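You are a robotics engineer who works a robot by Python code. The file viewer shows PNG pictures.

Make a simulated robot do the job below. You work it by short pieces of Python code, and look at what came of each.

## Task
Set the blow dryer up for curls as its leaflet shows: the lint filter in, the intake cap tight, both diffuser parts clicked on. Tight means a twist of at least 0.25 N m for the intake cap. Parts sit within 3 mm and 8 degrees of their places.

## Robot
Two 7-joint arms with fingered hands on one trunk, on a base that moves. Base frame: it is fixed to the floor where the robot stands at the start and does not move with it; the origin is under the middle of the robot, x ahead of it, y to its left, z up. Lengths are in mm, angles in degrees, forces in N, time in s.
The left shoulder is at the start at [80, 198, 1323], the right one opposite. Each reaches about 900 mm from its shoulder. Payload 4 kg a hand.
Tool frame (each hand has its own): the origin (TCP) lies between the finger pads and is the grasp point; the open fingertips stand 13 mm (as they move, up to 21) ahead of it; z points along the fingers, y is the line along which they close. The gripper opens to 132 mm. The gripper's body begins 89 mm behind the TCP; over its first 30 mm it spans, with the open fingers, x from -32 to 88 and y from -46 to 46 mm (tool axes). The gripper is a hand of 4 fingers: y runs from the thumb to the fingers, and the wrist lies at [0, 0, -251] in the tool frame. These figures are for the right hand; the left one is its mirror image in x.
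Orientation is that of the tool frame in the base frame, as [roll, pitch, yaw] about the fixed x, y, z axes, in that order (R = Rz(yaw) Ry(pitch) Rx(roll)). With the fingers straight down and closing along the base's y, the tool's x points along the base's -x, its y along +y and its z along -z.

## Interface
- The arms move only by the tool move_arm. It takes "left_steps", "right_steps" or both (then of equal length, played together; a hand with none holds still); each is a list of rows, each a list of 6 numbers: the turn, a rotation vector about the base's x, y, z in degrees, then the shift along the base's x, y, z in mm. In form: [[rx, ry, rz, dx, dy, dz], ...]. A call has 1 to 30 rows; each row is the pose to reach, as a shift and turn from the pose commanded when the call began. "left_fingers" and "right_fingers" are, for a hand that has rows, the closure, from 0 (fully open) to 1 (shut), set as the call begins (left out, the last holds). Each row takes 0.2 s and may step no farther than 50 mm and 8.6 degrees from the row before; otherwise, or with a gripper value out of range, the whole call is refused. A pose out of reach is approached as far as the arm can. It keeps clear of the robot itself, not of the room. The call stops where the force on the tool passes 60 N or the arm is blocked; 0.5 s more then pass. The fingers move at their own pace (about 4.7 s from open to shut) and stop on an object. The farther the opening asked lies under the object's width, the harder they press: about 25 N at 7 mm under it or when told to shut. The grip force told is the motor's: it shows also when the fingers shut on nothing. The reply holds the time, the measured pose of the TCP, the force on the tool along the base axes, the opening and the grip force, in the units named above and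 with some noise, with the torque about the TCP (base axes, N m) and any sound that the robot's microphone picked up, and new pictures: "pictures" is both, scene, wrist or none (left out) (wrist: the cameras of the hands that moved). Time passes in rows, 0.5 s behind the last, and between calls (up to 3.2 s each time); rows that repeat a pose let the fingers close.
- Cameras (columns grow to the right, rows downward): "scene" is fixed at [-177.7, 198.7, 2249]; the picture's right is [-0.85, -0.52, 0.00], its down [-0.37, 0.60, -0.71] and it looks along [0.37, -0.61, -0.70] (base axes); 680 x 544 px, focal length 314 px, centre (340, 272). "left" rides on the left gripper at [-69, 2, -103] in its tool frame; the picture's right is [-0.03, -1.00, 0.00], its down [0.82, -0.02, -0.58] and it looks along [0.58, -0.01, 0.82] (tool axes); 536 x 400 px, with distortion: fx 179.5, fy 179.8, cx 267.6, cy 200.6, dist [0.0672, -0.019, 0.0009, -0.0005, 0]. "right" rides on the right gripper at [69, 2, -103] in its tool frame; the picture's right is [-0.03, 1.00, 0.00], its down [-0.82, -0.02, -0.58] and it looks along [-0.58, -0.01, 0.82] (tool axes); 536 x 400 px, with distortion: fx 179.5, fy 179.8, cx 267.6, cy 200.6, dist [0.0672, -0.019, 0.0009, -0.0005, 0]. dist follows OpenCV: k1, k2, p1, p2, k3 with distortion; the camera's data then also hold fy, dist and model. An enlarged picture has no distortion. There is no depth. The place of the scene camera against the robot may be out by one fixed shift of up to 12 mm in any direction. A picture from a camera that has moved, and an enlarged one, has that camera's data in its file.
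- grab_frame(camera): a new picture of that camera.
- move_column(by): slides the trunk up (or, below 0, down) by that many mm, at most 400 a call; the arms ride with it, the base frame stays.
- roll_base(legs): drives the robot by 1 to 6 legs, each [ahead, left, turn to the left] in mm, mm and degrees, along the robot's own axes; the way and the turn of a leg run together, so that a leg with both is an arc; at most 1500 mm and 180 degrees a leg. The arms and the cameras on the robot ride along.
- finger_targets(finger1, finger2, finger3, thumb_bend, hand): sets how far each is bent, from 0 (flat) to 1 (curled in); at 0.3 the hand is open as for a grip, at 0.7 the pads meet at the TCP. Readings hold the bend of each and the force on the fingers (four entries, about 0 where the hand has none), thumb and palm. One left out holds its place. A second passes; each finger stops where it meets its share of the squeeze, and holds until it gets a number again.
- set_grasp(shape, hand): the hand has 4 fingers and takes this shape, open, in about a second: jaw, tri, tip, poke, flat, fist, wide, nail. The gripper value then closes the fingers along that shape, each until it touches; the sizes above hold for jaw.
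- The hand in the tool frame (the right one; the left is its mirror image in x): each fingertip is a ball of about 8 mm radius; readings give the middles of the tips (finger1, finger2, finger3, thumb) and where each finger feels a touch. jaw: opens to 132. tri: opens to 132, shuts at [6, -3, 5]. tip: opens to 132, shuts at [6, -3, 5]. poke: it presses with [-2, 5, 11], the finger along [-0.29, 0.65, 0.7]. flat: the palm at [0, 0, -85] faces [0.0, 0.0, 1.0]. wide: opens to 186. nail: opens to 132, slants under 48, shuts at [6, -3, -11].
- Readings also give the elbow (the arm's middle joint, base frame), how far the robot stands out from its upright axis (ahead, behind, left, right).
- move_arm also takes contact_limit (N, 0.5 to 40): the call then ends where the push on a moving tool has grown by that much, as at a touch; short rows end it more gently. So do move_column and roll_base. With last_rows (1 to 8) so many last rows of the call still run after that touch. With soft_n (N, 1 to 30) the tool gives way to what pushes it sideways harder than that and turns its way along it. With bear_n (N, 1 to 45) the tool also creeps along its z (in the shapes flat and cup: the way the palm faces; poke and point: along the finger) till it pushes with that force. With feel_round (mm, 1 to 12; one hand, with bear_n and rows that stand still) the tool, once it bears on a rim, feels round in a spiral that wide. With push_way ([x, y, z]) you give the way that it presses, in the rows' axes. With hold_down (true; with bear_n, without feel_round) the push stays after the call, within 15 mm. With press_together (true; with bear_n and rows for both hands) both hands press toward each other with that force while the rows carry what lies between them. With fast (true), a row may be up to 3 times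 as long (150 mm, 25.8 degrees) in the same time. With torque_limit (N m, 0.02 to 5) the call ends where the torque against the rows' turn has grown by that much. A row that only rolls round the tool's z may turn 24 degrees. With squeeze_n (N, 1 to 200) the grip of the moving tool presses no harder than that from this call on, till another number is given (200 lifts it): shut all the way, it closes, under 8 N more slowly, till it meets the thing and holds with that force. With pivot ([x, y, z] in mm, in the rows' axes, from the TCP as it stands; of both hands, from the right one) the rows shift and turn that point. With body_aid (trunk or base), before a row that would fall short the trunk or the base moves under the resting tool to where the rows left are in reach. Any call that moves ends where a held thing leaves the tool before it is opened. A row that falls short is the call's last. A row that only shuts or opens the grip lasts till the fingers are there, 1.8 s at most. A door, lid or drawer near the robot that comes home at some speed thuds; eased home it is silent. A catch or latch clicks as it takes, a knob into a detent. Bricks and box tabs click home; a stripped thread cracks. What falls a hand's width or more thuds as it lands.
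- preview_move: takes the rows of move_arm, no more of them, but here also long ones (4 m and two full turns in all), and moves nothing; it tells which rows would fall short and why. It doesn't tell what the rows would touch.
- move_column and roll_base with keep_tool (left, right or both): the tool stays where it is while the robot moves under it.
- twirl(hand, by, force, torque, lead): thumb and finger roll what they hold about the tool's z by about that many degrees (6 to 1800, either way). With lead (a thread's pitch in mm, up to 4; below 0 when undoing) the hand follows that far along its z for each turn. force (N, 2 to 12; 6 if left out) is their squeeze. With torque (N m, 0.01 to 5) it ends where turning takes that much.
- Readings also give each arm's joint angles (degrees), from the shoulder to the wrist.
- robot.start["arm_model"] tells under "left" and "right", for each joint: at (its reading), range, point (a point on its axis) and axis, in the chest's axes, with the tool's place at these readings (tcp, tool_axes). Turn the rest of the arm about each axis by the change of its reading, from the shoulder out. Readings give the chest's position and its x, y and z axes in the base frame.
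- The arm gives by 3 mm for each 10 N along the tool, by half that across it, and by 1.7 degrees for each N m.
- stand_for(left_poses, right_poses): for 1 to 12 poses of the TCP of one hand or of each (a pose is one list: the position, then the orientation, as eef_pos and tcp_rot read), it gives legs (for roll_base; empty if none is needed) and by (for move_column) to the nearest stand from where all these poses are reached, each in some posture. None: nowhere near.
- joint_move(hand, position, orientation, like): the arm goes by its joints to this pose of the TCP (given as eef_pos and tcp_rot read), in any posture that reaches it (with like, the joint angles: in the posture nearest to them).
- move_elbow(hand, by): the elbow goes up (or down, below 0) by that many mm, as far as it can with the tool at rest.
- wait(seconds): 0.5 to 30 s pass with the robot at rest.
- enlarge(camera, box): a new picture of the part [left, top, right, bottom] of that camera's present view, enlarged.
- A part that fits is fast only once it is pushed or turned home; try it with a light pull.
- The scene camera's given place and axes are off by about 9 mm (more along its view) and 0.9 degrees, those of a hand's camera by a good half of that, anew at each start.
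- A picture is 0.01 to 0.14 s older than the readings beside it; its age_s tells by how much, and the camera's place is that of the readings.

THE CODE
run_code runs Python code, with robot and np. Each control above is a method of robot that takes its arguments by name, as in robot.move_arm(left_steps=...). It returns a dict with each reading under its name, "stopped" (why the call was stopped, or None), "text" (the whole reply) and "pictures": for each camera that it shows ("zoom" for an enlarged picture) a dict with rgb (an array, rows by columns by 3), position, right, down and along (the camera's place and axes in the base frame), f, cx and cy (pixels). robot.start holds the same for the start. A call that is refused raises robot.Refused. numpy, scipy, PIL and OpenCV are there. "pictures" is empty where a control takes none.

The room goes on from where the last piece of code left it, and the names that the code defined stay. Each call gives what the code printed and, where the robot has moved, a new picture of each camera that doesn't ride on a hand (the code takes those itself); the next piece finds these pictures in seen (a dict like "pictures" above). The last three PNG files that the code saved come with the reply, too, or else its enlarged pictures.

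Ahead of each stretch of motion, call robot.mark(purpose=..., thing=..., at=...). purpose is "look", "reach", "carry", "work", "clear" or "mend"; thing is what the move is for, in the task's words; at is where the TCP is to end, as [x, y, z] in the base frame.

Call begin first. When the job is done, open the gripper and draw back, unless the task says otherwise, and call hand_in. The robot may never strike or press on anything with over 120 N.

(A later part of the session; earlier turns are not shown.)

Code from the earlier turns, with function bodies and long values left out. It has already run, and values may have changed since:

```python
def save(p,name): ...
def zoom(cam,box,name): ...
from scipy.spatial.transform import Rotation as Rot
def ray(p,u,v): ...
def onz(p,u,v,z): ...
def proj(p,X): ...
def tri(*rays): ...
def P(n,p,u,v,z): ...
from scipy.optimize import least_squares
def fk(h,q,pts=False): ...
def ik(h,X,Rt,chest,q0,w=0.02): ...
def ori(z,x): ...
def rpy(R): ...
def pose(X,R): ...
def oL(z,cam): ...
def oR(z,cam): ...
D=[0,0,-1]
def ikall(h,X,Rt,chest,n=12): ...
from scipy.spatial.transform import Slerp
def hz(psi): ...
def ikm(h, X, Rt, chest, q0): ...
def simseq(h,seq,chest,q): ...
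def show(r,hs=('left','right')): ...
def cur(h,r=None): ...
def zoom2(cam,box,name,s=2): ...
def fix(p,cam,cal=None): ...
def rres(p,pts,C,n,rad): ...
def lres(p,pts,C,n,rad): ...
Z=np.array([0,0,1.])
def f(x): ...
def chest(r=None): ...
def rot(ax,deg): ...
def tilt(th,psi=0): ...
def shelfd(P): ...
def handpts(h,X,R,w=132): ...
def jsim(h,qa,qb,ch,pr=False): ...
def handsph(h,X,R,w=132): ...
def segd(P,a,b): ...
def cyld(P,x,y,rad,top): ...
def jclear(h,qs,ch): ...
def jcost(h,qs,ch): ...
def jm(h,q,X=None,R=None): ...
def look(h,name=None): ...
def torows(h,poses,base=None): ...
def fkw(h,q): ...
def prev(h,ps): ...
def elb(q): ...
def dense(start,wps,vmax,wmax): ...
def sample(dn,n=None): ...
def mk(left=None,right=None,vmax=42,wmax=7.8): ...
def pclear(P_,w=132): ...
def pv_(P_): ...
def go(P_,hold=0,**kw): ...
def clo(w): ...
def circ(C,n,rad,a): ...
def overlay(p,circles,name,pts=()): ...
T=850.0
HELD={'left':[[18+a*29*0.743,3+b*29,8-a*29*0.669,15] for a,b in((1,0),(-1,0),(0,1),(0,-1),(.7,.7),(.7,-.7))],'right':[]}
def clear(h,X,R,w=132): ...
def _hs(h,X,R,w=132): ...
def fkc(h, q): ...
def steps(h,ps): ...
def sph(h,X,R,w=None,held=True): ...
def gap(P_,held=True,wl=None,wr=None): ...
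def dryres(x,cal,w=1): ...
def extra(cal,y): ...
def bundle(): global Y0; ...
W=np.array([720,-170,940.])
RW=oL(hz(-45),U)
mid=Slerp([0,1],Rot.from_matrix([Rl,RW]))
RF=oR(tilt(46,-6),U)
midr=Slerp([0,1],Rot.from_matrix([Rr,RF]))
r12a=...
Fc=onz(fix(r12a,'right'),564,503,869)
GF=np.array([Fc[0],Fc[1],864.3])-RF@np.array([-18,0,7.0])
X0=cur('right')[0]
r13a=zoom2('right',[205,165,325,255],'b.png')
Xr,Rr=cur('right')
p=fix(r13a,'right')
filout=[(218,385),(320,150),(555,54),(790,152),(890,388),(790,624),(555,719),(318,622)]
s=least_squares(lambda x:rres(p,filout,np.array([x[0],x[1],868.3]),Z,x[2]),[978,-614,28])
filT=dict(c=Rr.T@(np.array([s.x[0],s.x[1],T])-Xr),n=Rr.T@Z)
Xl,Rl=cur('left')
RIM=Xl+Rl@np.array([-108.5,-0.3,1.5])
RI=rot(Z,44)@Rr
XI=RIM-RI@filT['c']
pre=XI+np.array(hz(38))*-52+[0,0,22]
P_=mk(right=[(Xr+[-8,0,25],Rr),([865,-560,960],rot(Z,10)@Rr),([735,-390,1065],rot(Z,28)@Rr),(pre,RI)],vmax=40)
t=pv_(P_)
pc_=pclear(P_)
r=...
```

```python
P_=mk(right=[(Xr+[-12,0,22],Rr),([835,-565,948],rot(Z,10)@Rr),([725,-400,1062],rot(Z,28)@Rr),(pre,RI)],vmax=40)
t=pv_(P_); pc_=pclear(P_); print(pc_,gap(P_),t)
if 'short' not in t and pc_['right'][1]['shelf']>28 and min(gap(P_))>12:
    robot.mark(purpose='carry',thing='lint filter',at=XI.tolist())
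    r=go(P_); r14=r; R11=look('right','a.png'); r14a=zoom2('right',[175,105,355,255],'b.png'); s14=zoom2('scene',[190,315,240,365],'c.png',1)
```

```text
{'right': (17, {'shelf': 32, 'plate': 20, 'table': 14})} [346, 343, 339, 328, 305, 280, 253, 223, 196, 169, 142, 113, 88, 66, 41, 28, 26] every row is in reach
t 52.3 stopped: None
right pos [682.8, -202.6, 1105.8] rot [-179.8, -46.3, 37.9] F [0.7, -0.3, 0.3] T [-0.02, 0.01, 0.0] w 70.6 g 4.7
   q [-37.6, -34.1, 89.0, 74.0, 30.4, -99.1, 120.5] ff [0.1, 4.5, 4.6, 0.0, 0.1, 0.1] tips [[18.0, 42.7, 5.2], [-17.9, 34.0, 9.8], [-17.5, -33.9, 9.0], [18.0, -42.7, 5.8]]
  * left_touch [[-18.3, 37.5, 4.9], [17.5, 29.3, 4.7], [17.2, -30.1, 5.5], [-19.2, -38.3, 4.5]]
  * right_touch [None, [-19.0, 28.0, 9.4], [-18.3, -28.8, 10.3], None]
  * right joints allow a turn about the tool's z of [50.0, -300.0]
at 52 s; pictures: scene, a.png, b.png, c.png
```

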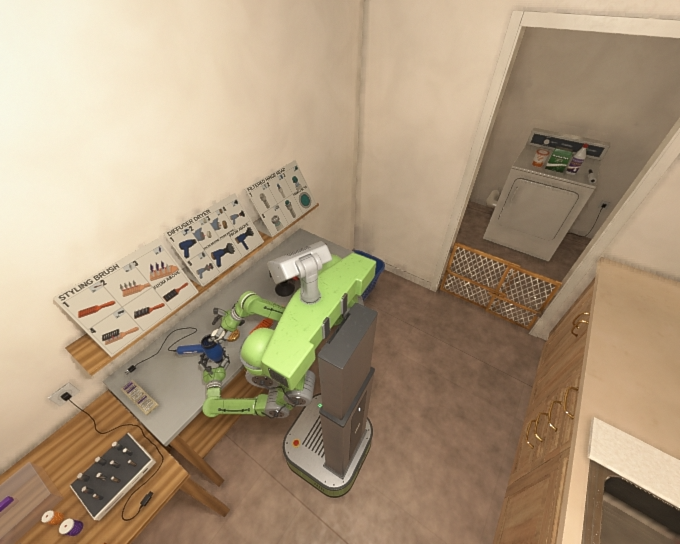

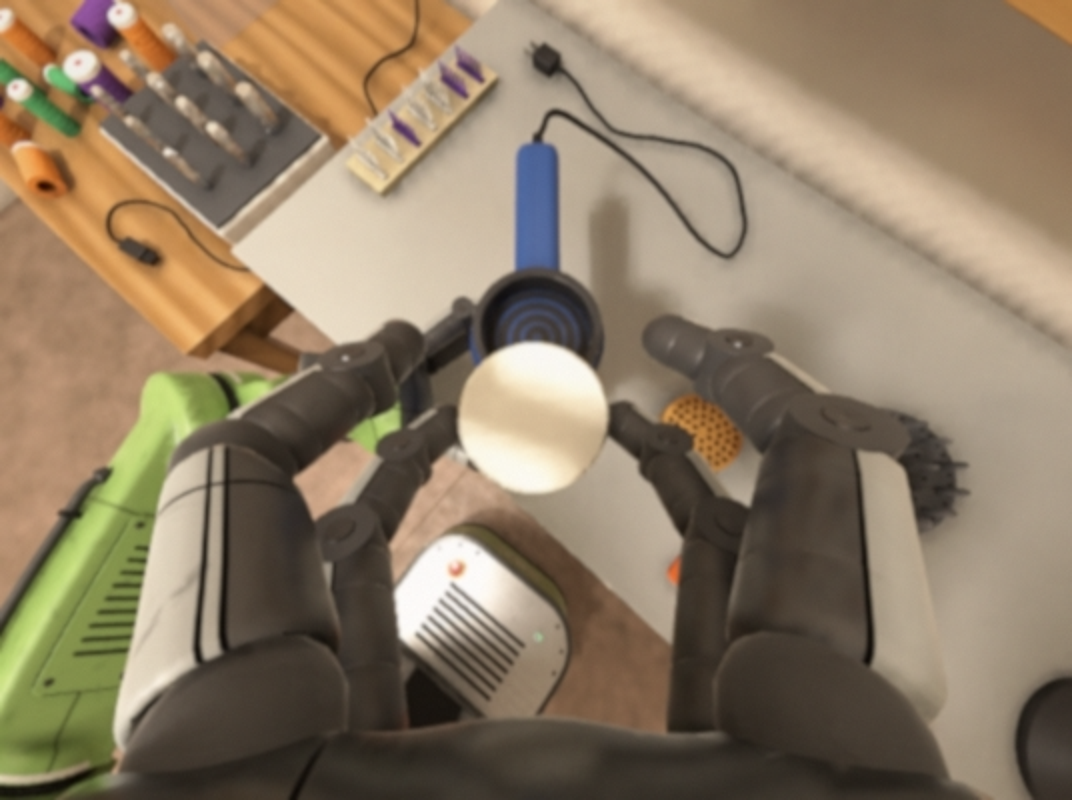

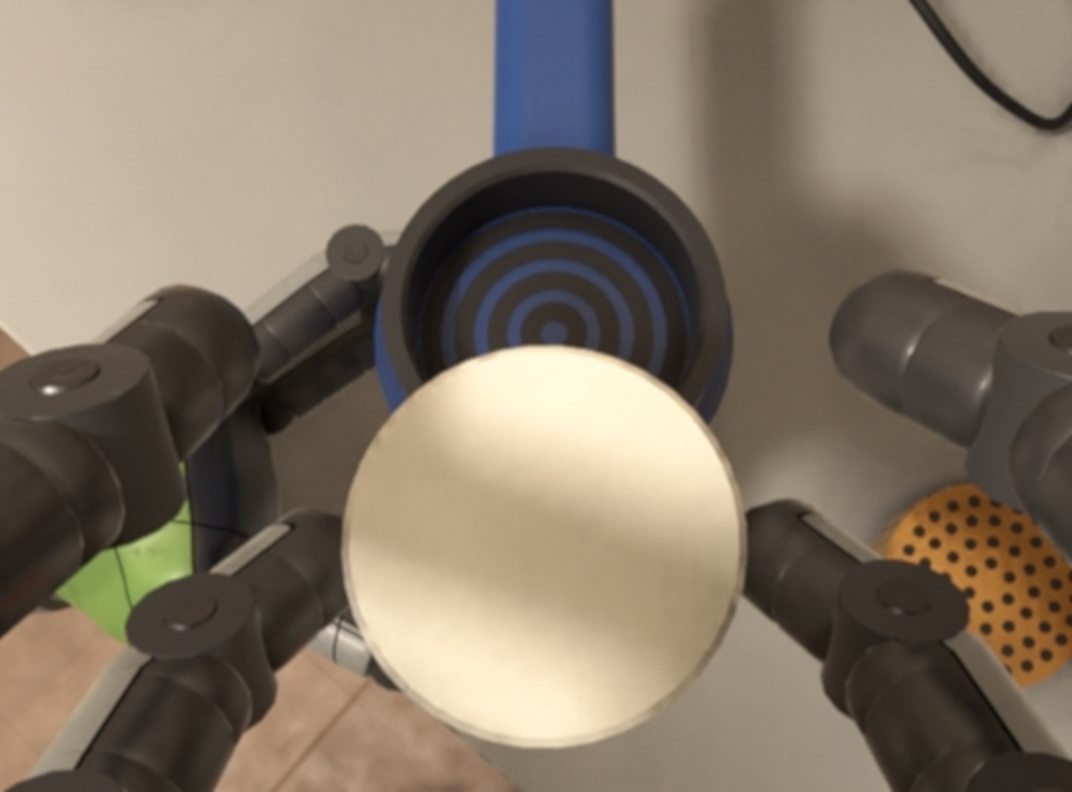

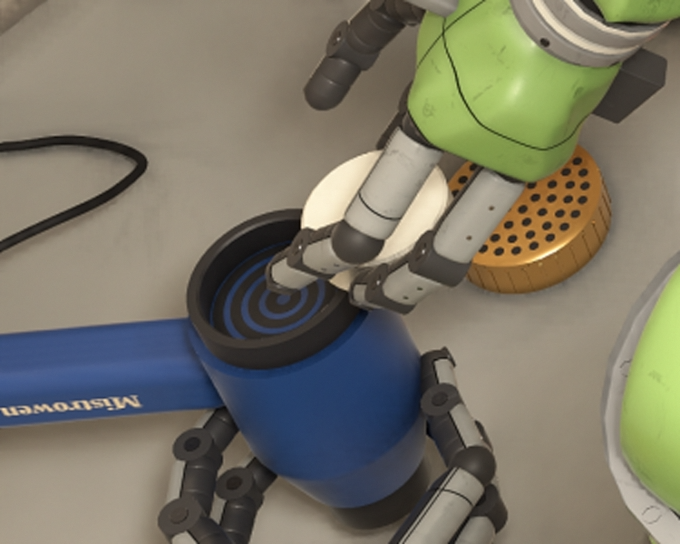

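```python
Xr,Rr=cur('right'); p=fix(r14a,'right'); Xl,Rl=cur('left'); RIM=Xl+Rl@np.array([-108.5,-0.3,1.5]); print(RIM)
Fb=Xr+Rr@filT['c']
s1=least_squares(lambda x:rres(p,[(341,545),(402,403),(545,344),(687,404),(747,546),(687,689),(545,748),(401,688)],np.array([x[0],x[1],Fb[2]+18.3]),Z,x[2]),[Fb[0],Fb[1],28]); print('filter',s1.x,Fb)
s2=least_squares(lambda x:rres(p,[(382,315),(430,196),(555,146),(680,197),(728,318),(700,410),(403,398)],np.array([x[0],x[1],RIM[2]]),Z,x[2]),[RIM[0],RIM[1],33]); print('rim',s2.x,onz(p,553,333,RIM[2]-15.6))
s3=least_squares(lambda x:rres(p,[(405,315),(450,212),(555,170),(660,213),(704,318)],np.array([x[0],x[1],RIM[2]-1]),Z,x[2]),[RIM[0],RIM[1],33]); print('inner',s3.x)
print(tri(ray(p,553,333),ray(fix(s14,'scene'),282,295)))
```

```text
[ 719.8 -171.5 1050.8]
filter [ 678.2 -202.    29.4] [ 679.7 -203.7 1073.5]
rim [ 720.5 -171.7   34.5] [ 720.7 -170.8 1035.2]
inner [ 720.7 -171.4   29.5]
(array([ 720.2, -171.3, 1040.3]), [1.2, 1.2])
at 52 s; pictures: none, as the robot has not moved
```

```python
d=np.array([42.1,30.3,-17])
P_=mk(right=[(Xr+d*[.7,.7,.3],Rr),(Xr+d,Rr)],vmax=22)
r=go(P_); r15=r; r15a=zoom2('right',[190,150,345,270],'a.png'); s15=zoom2('scene',[196,324,226,356],'b.png',2)
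```

```text
t 53.9 stopped: None
right pos [723.7, -173.8, 1086.7] rot [-179.7, -46.3, 37.9] F [0.6, 0.4, -0.2] T [-0.04, -0.02, -0.01] w 70.6 g 4.8
   q [-37.3, -21.8, 83.3, 62.8, 28.2, -93.1, 117.7] ff [0.1, 4.6, 4.6, 0.0, 0.0, 0.1] tips [[18.0, 42.7, 5.2], [-17.9, 34.0, 9.8], [-17.5, -33.9, 9.0], [18.0, -42.7, 5.8]]
  * left_touch [[-18.1, 36.9, 5.4], [16.6, 29.1, 5.5], [16.8, -30.2, 4.9], [-18.2, -37.6, 5.9]]
  * right_touch [None, [-18.9, 28.8, 8.9], [-17.0, -29.2, 10.6], None]
  * right joints allow a turn about the tool's z of [50.0, -300.0]
at 54 s; pictures: scene, a.png, b.png
```

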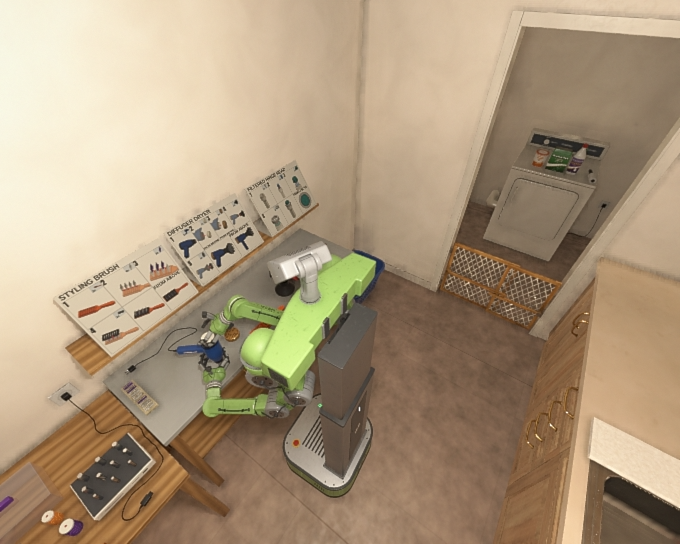

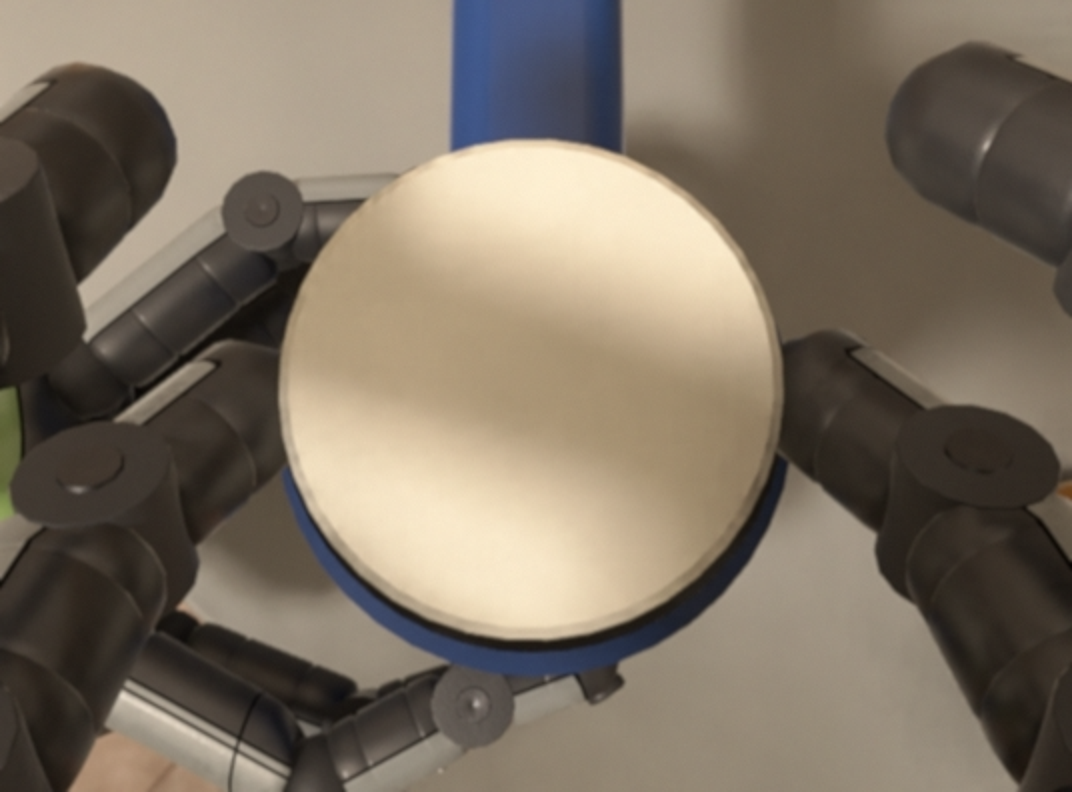

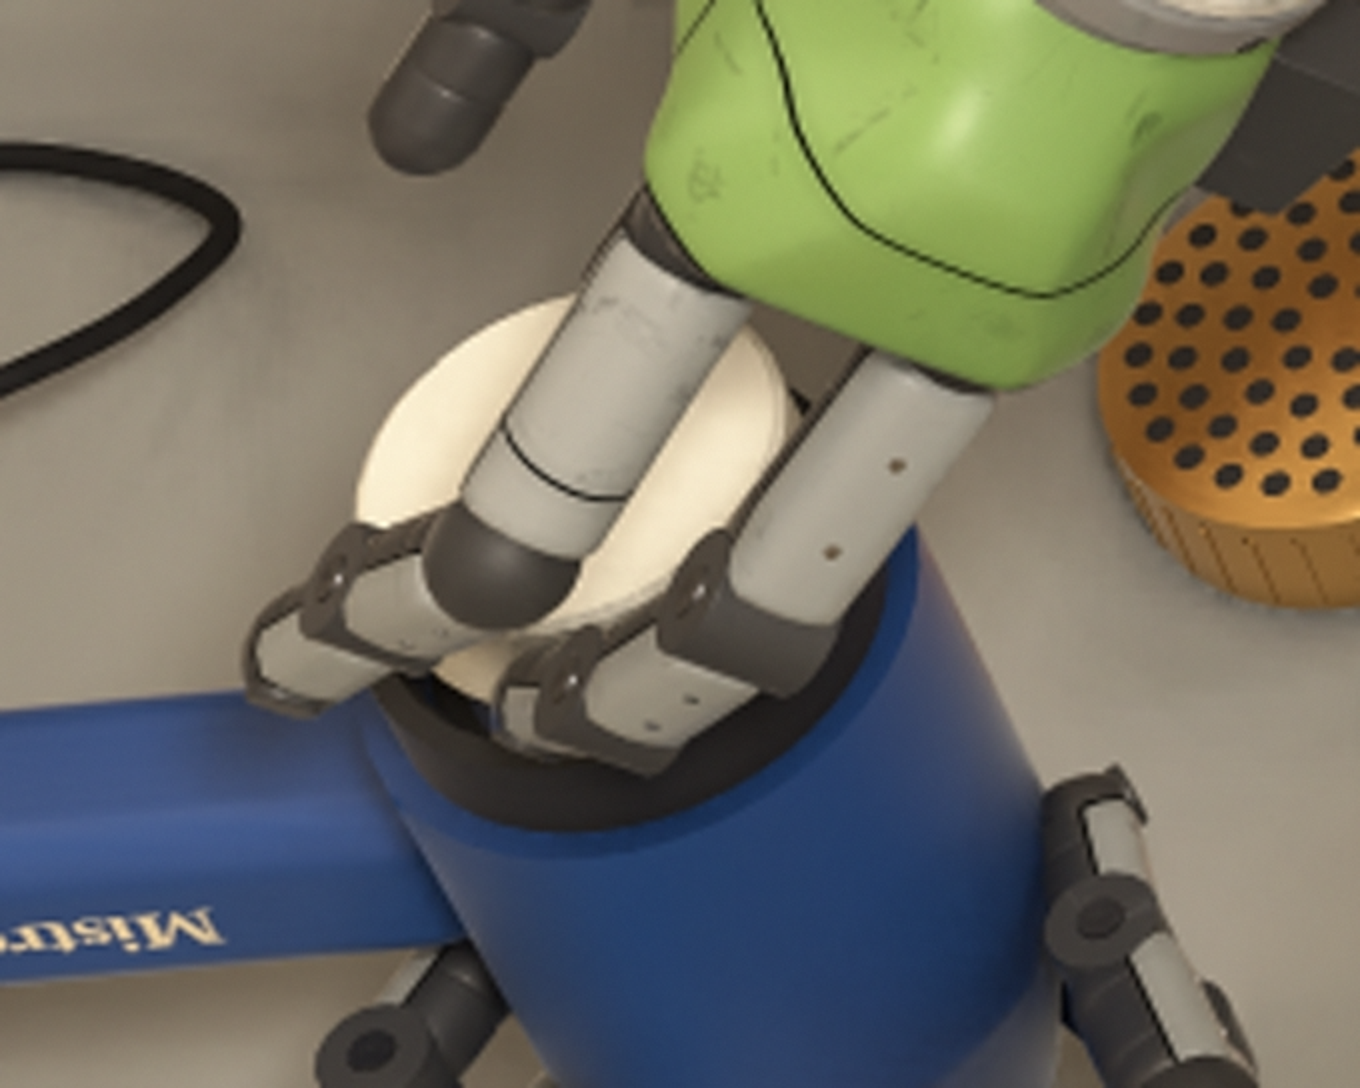

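```python
Xr,Rr=cur('right'); p=fix(r15a,'right'); Xl,Rl=cur('left'); RIM=Xl+Rl@np.array([-109.5,-0.3,1.5]); Fb=Xr+Rr@filT['c']; print(RIM,Fb)
s1=least_squares(lambda x:rres(p,[(279,388),(353,212),(531,138),(709,213),(783,390),(709,567),(531,641),(352,565)],np.array([x[0],x[1],Fb[2]+18.3]),Z,x[2]),[Fb[0],Fb[1],28]); print('filter',s1.x)
body=[(286,490),(320,565),(400,640),(535,677),(660,643),(740,572),(785,478)]
s2=least_squares(lambda x:rres(p,body,np.array([x[0],x[1],RIM[2]-15.8]),Z,x[2]),[RIM[0],RIM[1],38]); print('body',s2.x)
s2=least_squares(lambda x:rres(p,body,np.array([x[0],x[1],RIM[2]-15.8]),Z,38.4),[RIM[0],RIM[1]]); print('body',s2.x)
overlay(p,[([s1.x[0],s1.x[1],RIM[2]-15.8],Z,38.4),([s1.x[0],s1.x[1],RIM[2]],Z,34.2)],'a.png')
```

```text
[ 721.2 -171.6 1052.7] [ 720.6 -174.9 1054.4]
filter [ 720.6 -172.3   29.2]
body [ 721.  -171.3   37.4]
body [ 722.1 -170.5]
at 54 s; pictures: a.png
```

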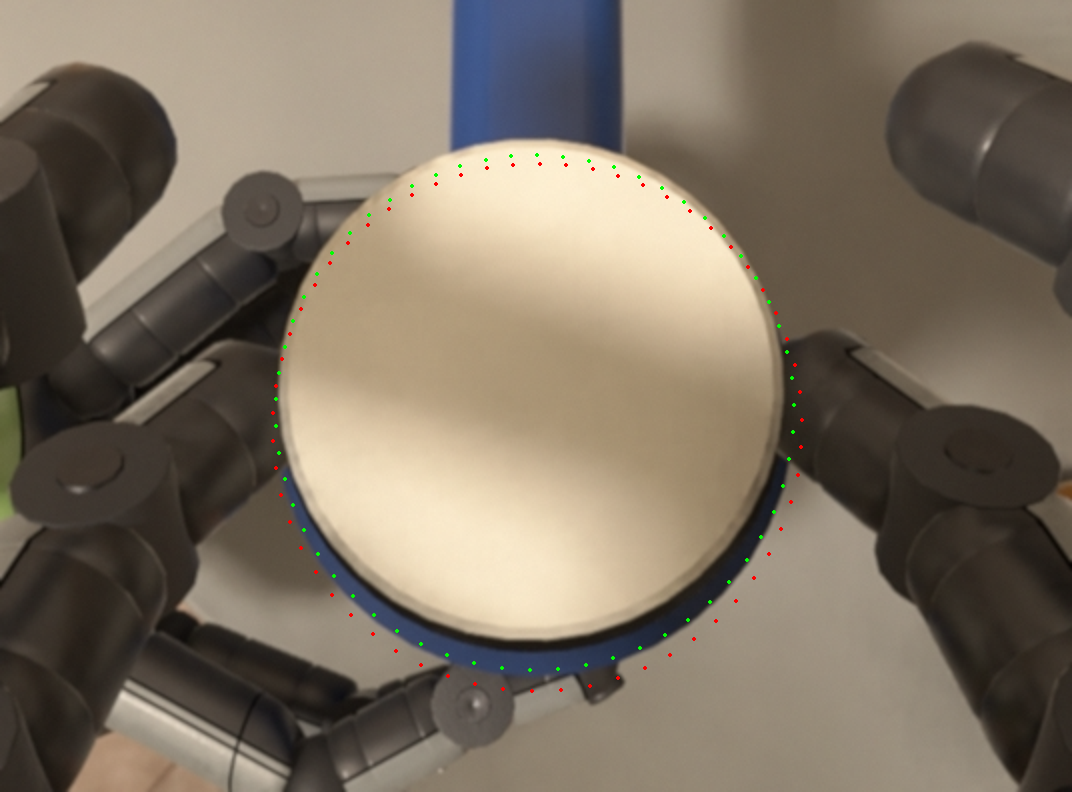

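```python
robot.mark(purpose='carry',thing='lint filter',at=(Xr+[0.9,1.3,-9]).tolist())
r=show(robot.move_arm(right_steps=[[0,0,0,0.9,1.3,-z] for z in (0.5,2,4,6,7.5,9,10.5,12)],contact_limit=2.5)); r16=r
r16a=zoom2('right',[190,150,345,270],'a.png'); s16=zoom2('scene',[196,324,226,356],'b.png',2)
```

```text
t 55.8 stopped: None
left pos [720.5, -170.4, 942.7] rot [-110.4, 89.8, -155.2] F [0.4, 0.4, -5.7] T [-0.04, 0.17, -0.02] w 63.0 g 25.0
   q [25.4, -33.9, 54.0, 58.5, 118.3, -84.5, 12.5] ff [22.2, 22.2, 23.0, 0.0, 20.6, 0.0] tips [[-18.0, 42.3, 4.8], [18.7, 33.3, 5.4], [17.1, -34.8, 5.0], [-19.3, -42.2, 4.9]]
right pos [725.3, -173.3, 1076.0] rot [-179.7, -46.4, 37.9] F [0.0, -0.4, 2.6] T [0.05, 0.02, 0.01] w 70.6 g 5.2
   q [-37.2, -21.2, 80.6, 64.2, 27.8, -92.1, 117.2] ff [0.0, 4.6, 4.9, 0.0, 0.0, 0.0] tips [[18.0, 42.7, 5.2], [-16.9, 32.5, 8.7], [-17.5, -33.9, 9.0], [18.0, -42.7, 5.8]]
  * left_touch [[-18.2, 36.4, 5.1], [16.7, 28.8, 5.2], [16.8, -29.9, 5.2], [-19.4, -38.2, 5.2]]
  * right_touch [None, [-19.0, 27.7, 9.0], [-18.4, -29.0, 9.9], None]
  * right joints allow a turn about the tool's z of [50.0, -290.0]
at 56 s; pictures: scene, a.png, b.png
```

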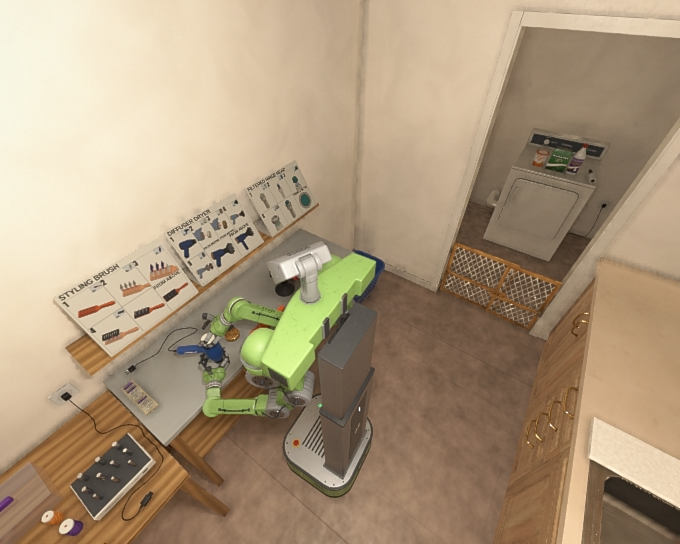

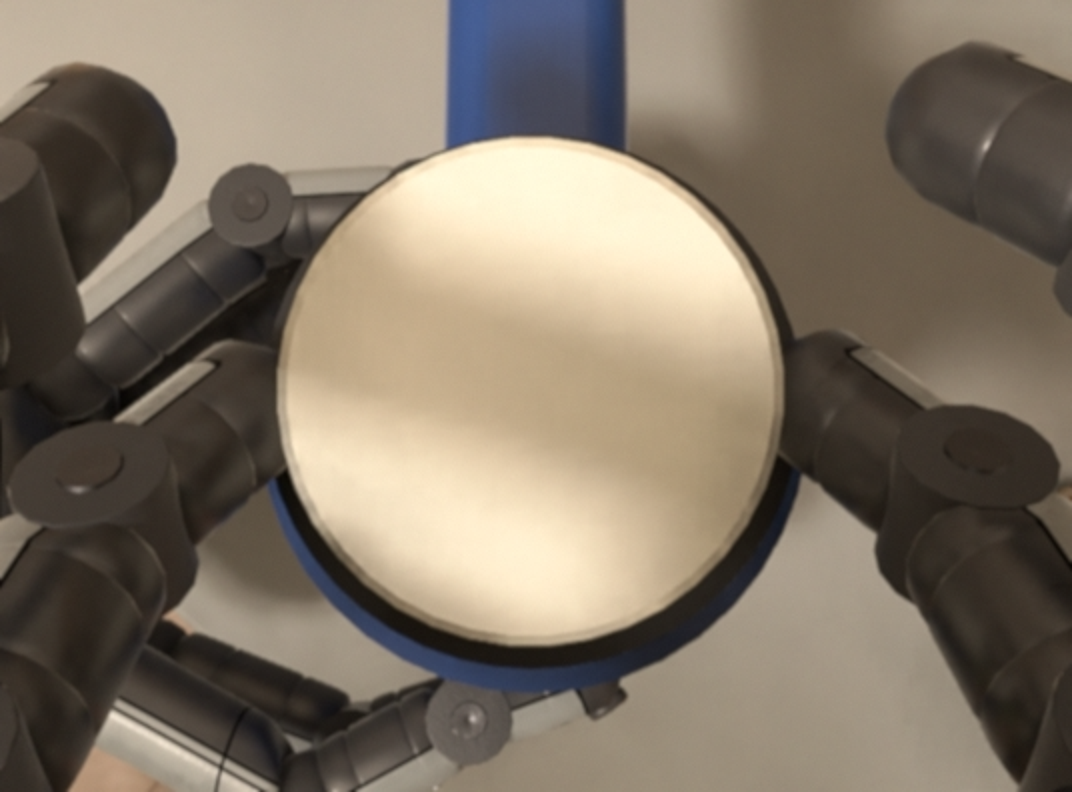

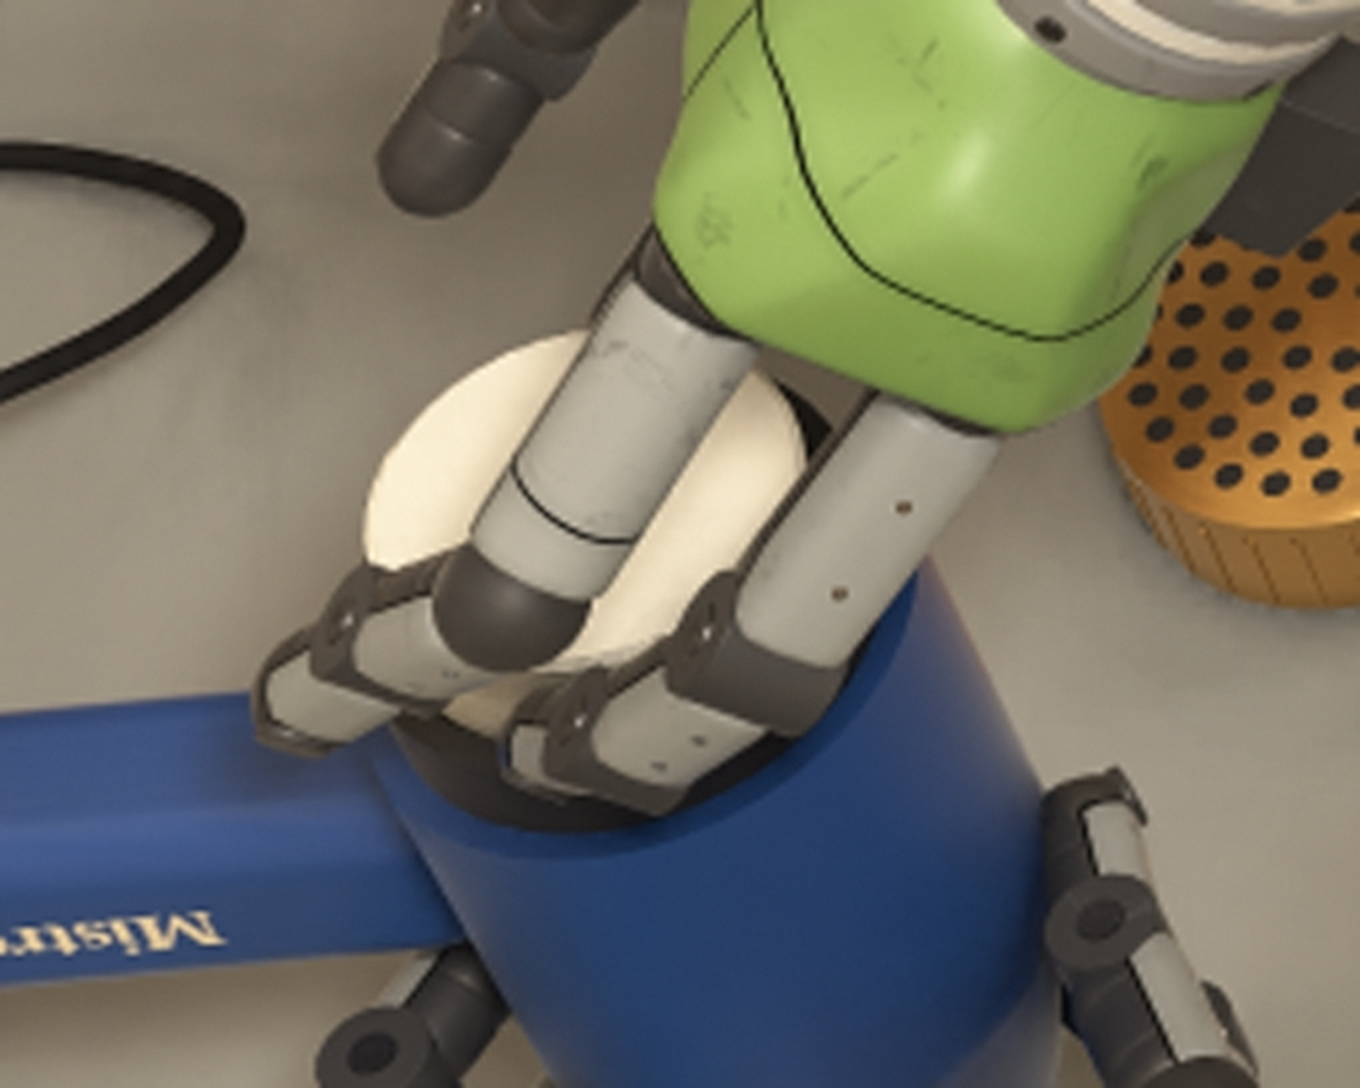

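```python
robot.mark(purpose='clear',thing='lint filter',at=cur('right')[0].tolist())
r=show(robot.move_arm(right_steps=[[0]*6],right_fingers=clo(76))); r17=r
r17a=zoom2('right',[190,150,345,270],'a.png'); s17=zoom2('scene',[196,324,226,356],'b.png',2)
```

```text
t 57.8 stopped: None
left pos [720.5, -170.2, 943.2] rot [-110.9, 90.0, -155.8] F [-0.4, 0.3, -4.5] T [0.0, 0.06, -0.02] w 63.0 g 25.4
   q [25.4, -34.0, 54.0, 58.6, 118.4, -84.5, 12.4] ff [22.1, 22.0, 22.9, 0.0, 20.9, 0.0] tips [[-18.0, 42.3, 4.8], [18.7, 33.3, 5.4], [17.1, -34.8, 5.0], [-19.3, -42.2, 4.9]]
right pos [725.0, -171.1, 1076.0] rot [-179.8, -46.3, 37.9] F [-0.3, 0.1, 0.2] T [0.02, 0.03, 0.03] w 78.2 g 0.0
   q [-37.2, -21.2, 80.6, 64.2, 27.7, -92.1, 117.2] ff [0.0, 0.0, 0.0, 0.0, 0.1, 0.1] tips [[17.5, 46.0, 4.6], [-17.6, 46.1, 4.2], [-18.2, -46.4, 4.4], [18.3, -46.3, 6.2]]
  * left_mean force [0.24, -0.06, -4.97]
  * left_touch [[-18.4, 36.9, 5.3], [16.6, 28.3, 4.7], [17.1, -30.5, 5.3], [-19.4, -37.8, 5.5]]
  * right_mean force [-0.2, 0.0, 0.5]
  * right joints allow a turn about the tool's z of [50.0, -290.0]
at 58 s; pictures: scene, a.png, b.png
```

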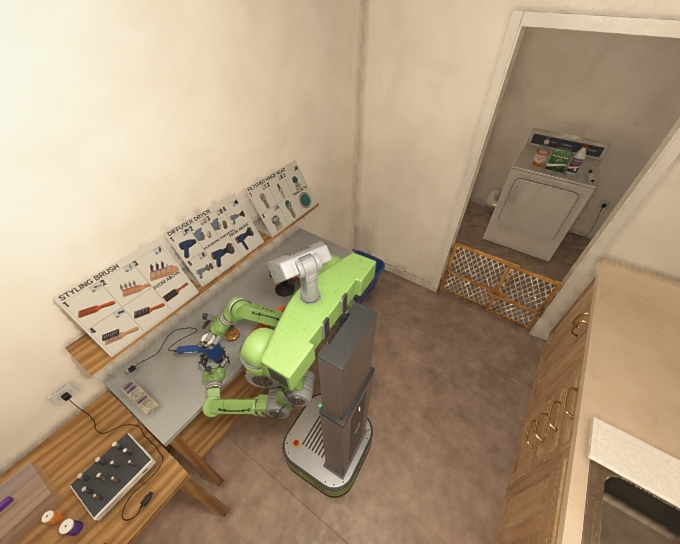

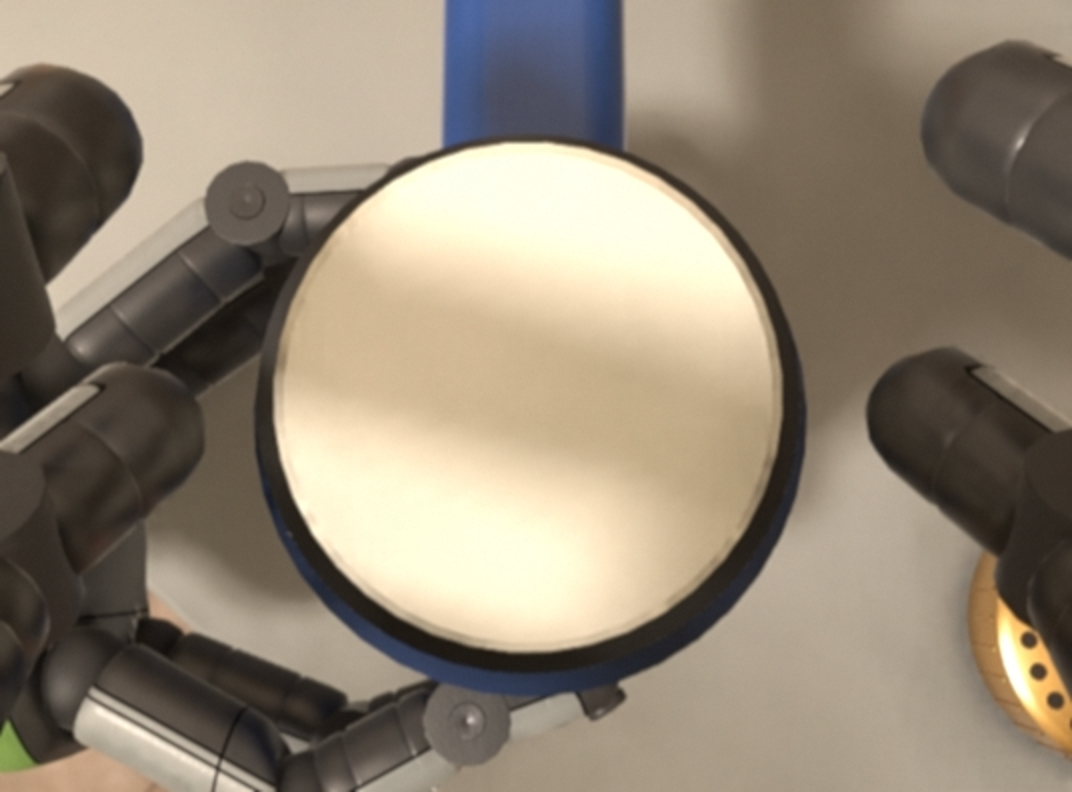

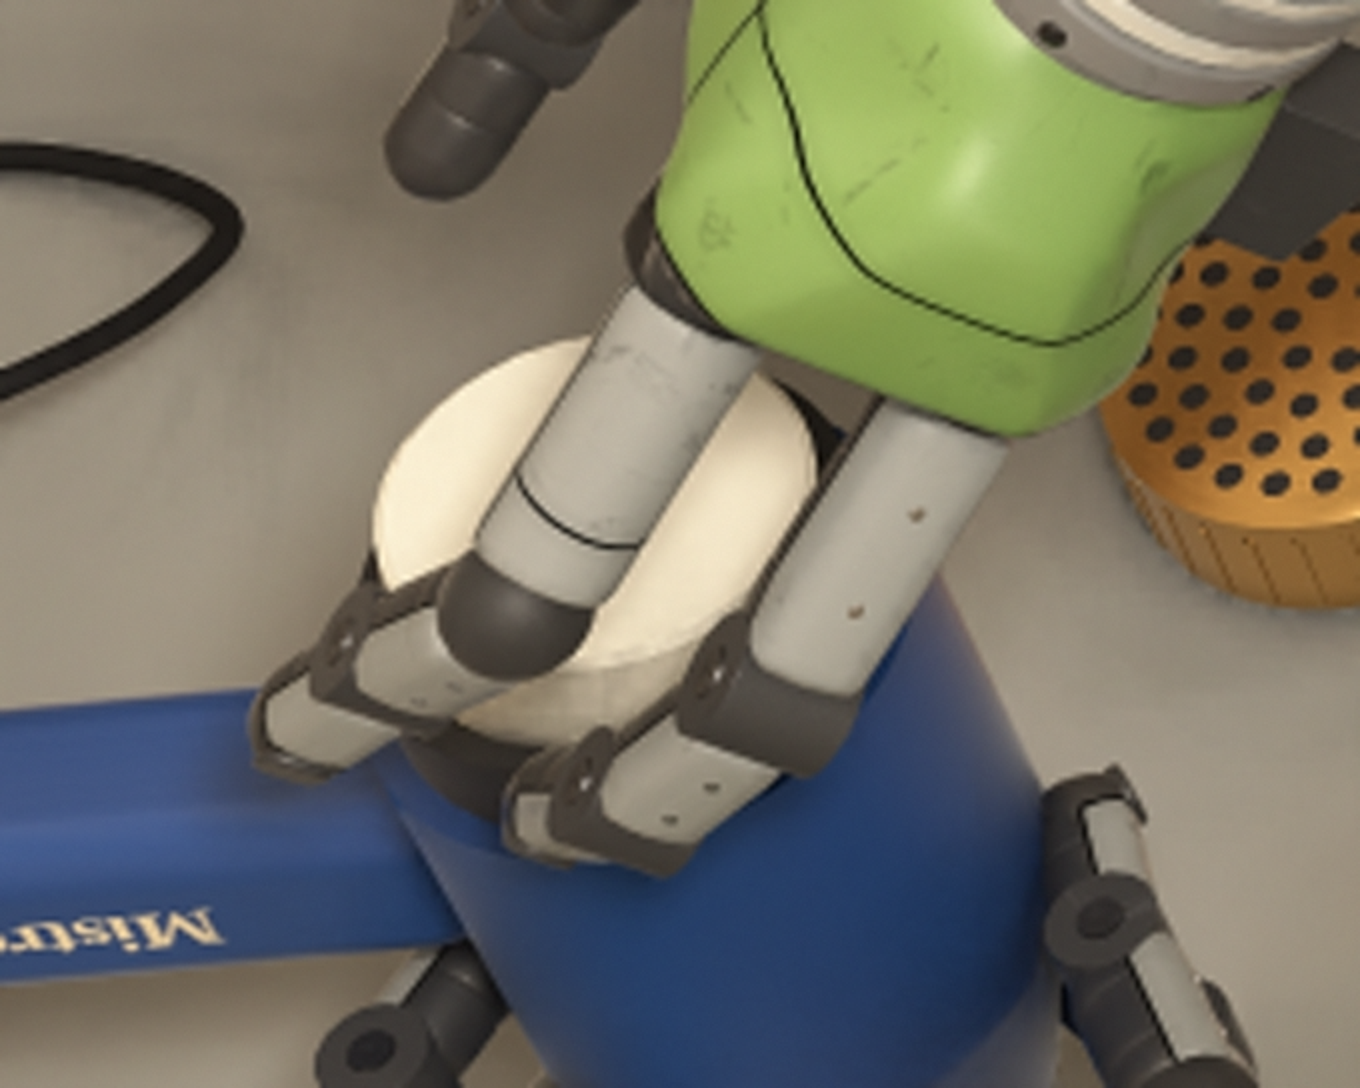

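```python
HELD['right']=[]
Xr,Rr=cur('right'); Xl,Rl=cur('left'); RIM=np.array([720.9,-171.3,1052.]); 
RP=oR(D,hz(115)); XP=RIM+[0,0,12+13.5+8]
mid=Slerp([0,1],Rot.from_matrix([Rr,RP]))
P_=mk(right=[(Xr+[0,0,26],mid(.08).as_matrix()),(RIM+[0,0,48],mid(.6).as_matrix()),(XP,RP)])
print(pclear(P_),pv_(P_))
print([round(min((X+R_@np.array([a*18,b*y,5]))[2] for a in(-1,1) for b in(-1,1))-8.5-1064,1) for (X,R_),y in zip(P_['right'],np.maximum(46-2.8*np.arange(1,30),12))])
print(prev('right',[(XP,RP),(XP+[0,0,25],RP)]),prev('right',[(XP,RP),(XP,oR(D,hz(200))),(XP,oR(D,hz(280))),(XP,oR(D,hz(350)))]))
```

```text
{'right': (13, {})} every row is in reach
[np.float64(2.9), np.float64(11.6), np.float64(11.2), np.float64(11.1), np.float64(11.5), np.float64(12.3), np.float64(13.2), np.float64(14.2), np.float64(14.0), np.float64(12.8), np.float64(10.8), np.float64(9.0), np.float64(8.0)]
every row is in reach right hand would fall short: row 3, 4 (row 3: joint 3, 7 at its end (1 is at the shoulder); short by 2.0 mm and 78.0 degrees; another posture of the arm reaches the last pose; with body_aid the robot looks for a place from which the rows are in reach)
at 58 s; pictures: scene
```

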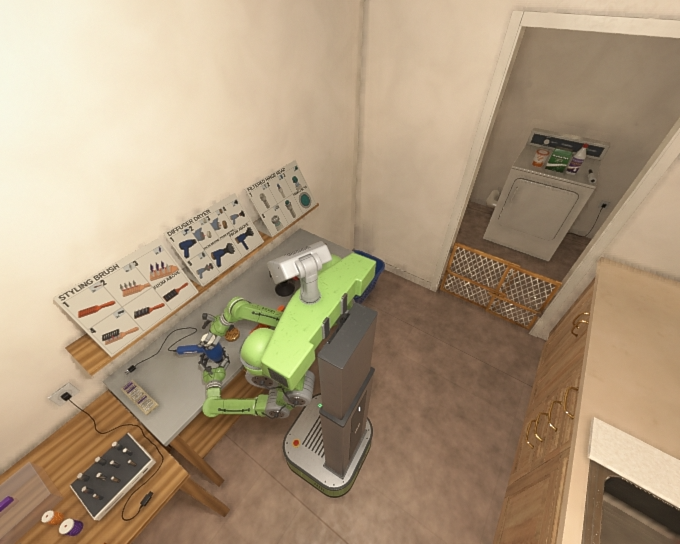

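```python
def torows(h,poses,base=None):
    X0,R0_=base or cur(h); out=[]; last=np.zeros(3)
    for X,R in poses:
        v=np.degrees(Rot.from_matrix(R@R0_.T).as_rotvec()); a=np.linalg.norm(v)
        if a>1e-6:
            v=min([v/a*(a+k*360) for k in(0,-1,1)],key=lambda u:np.linalg.norm(u-last))
        last=v; out.append([float(x) for x in np.r_[v,np.array(X)-X0]])
    return out
robot.mark(purpose='work',thing='lint filter',at=(RIM+[0,0,17]).tolist())
r=go(P_,right_fingers=clo(14)); r18=r
r18a=zoom2('right',[170,95,370,245],'a.png'); s18=zoom2('scene',[196,324,226,356],'b.png',1)
if not r['stopped'] and r['right_gripper_width']<20:
    r=show(robot.move_arm(right_steps=[[0,0,0,0,0,-z] for z in (4,8,11,14,17,19.5,22,24,26)],contact_limit=16)); r19=r
    r19a=zoom2('right',[170,95,370,245],'c.png'); s19=zoom2('scene',[196,324,226,356],'b.png',1)
```

```text
t 60.8 stopped: None
right pos [720.4, -172.5, 1086.3] rot [179.8, 0.0, 115.2] F [-1.1, -0.3, 0.5] T [-0.01, 0.01, 0.03] w 14.8 g 0.0
   q [-37.7, 36.0, 63.0, 14.1, 60.5, -148.4, 73.5] ff [0.0, 0.1, 0.1, 0.0, 0.0, 0.1] tips [[18.5, 15.0, 4.8], [-18.1, 15.4, 5.4], [-18.7, -15.7, 5.0], [17.9, -14.8, 4.2]]
  * left_touch [[-18.0, 36.9, 5.5], [16.7, 29.8, 4.4], [16.6, -30.0, 4.6], [-18.5, -37.9, 4.9]]
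  * right joints allow a turn about the tool's z of [100.0, -260.0]
t 63.0 stopped: None
left pos [718.6, -170.4, 939.9] rot [-110.8, 89.5, -155.6] F [1.9, 1.0, -16.1] T [-0.12, 0.19, -0.05] w 62.4 g 24.7
   q [25.5, -33.9, 54.1, 57.8, 118.5, -84.6, 12.1] ff [23.7, 24.4, 23.1, 0.1, 21.4, 0.1] tips [[-18.0, 42.3, 4.8], [18.3, 33.9, 4.8], [17.1, -34.8, 5.0], [-18.1, -42.4, 3.7]]
right pos [721.1, -170.8, 1065.4] rot [179.8, -0.1, 115.0] F [-2.7, -1.1, 13.1] T [-0.09, 0.16, 0.02] w 13.6 g 0.1
   q [-37.7, 34.0, 60.4, 18.1, 59.4, -147.0, 72.5] ff [0.0, 0.0, 5.7, 0.0, 7.7, 0.0] tips [[18.5, 15.0, 4.8], [-18.1, 15.4, 5.4], [-17.7, -14.1, 5.4], [18.5, -14.1, 4.8]]
  * left_touch [[-18.0, 36.8, 4.7], [17.1, 28.8, 5.5], [17.6, -30.1, 5.2], [-18.0, -37.8, 5.4]]
  * right_touch [None, None, [-19.9, -12.6, 13.6], [15.8, -16.4, 14.4]]
  * right joints allow a turn about the tool's z of [110.0, -260.0]
at 63 s; pictures: scene, a.png, c.png, b.png
```

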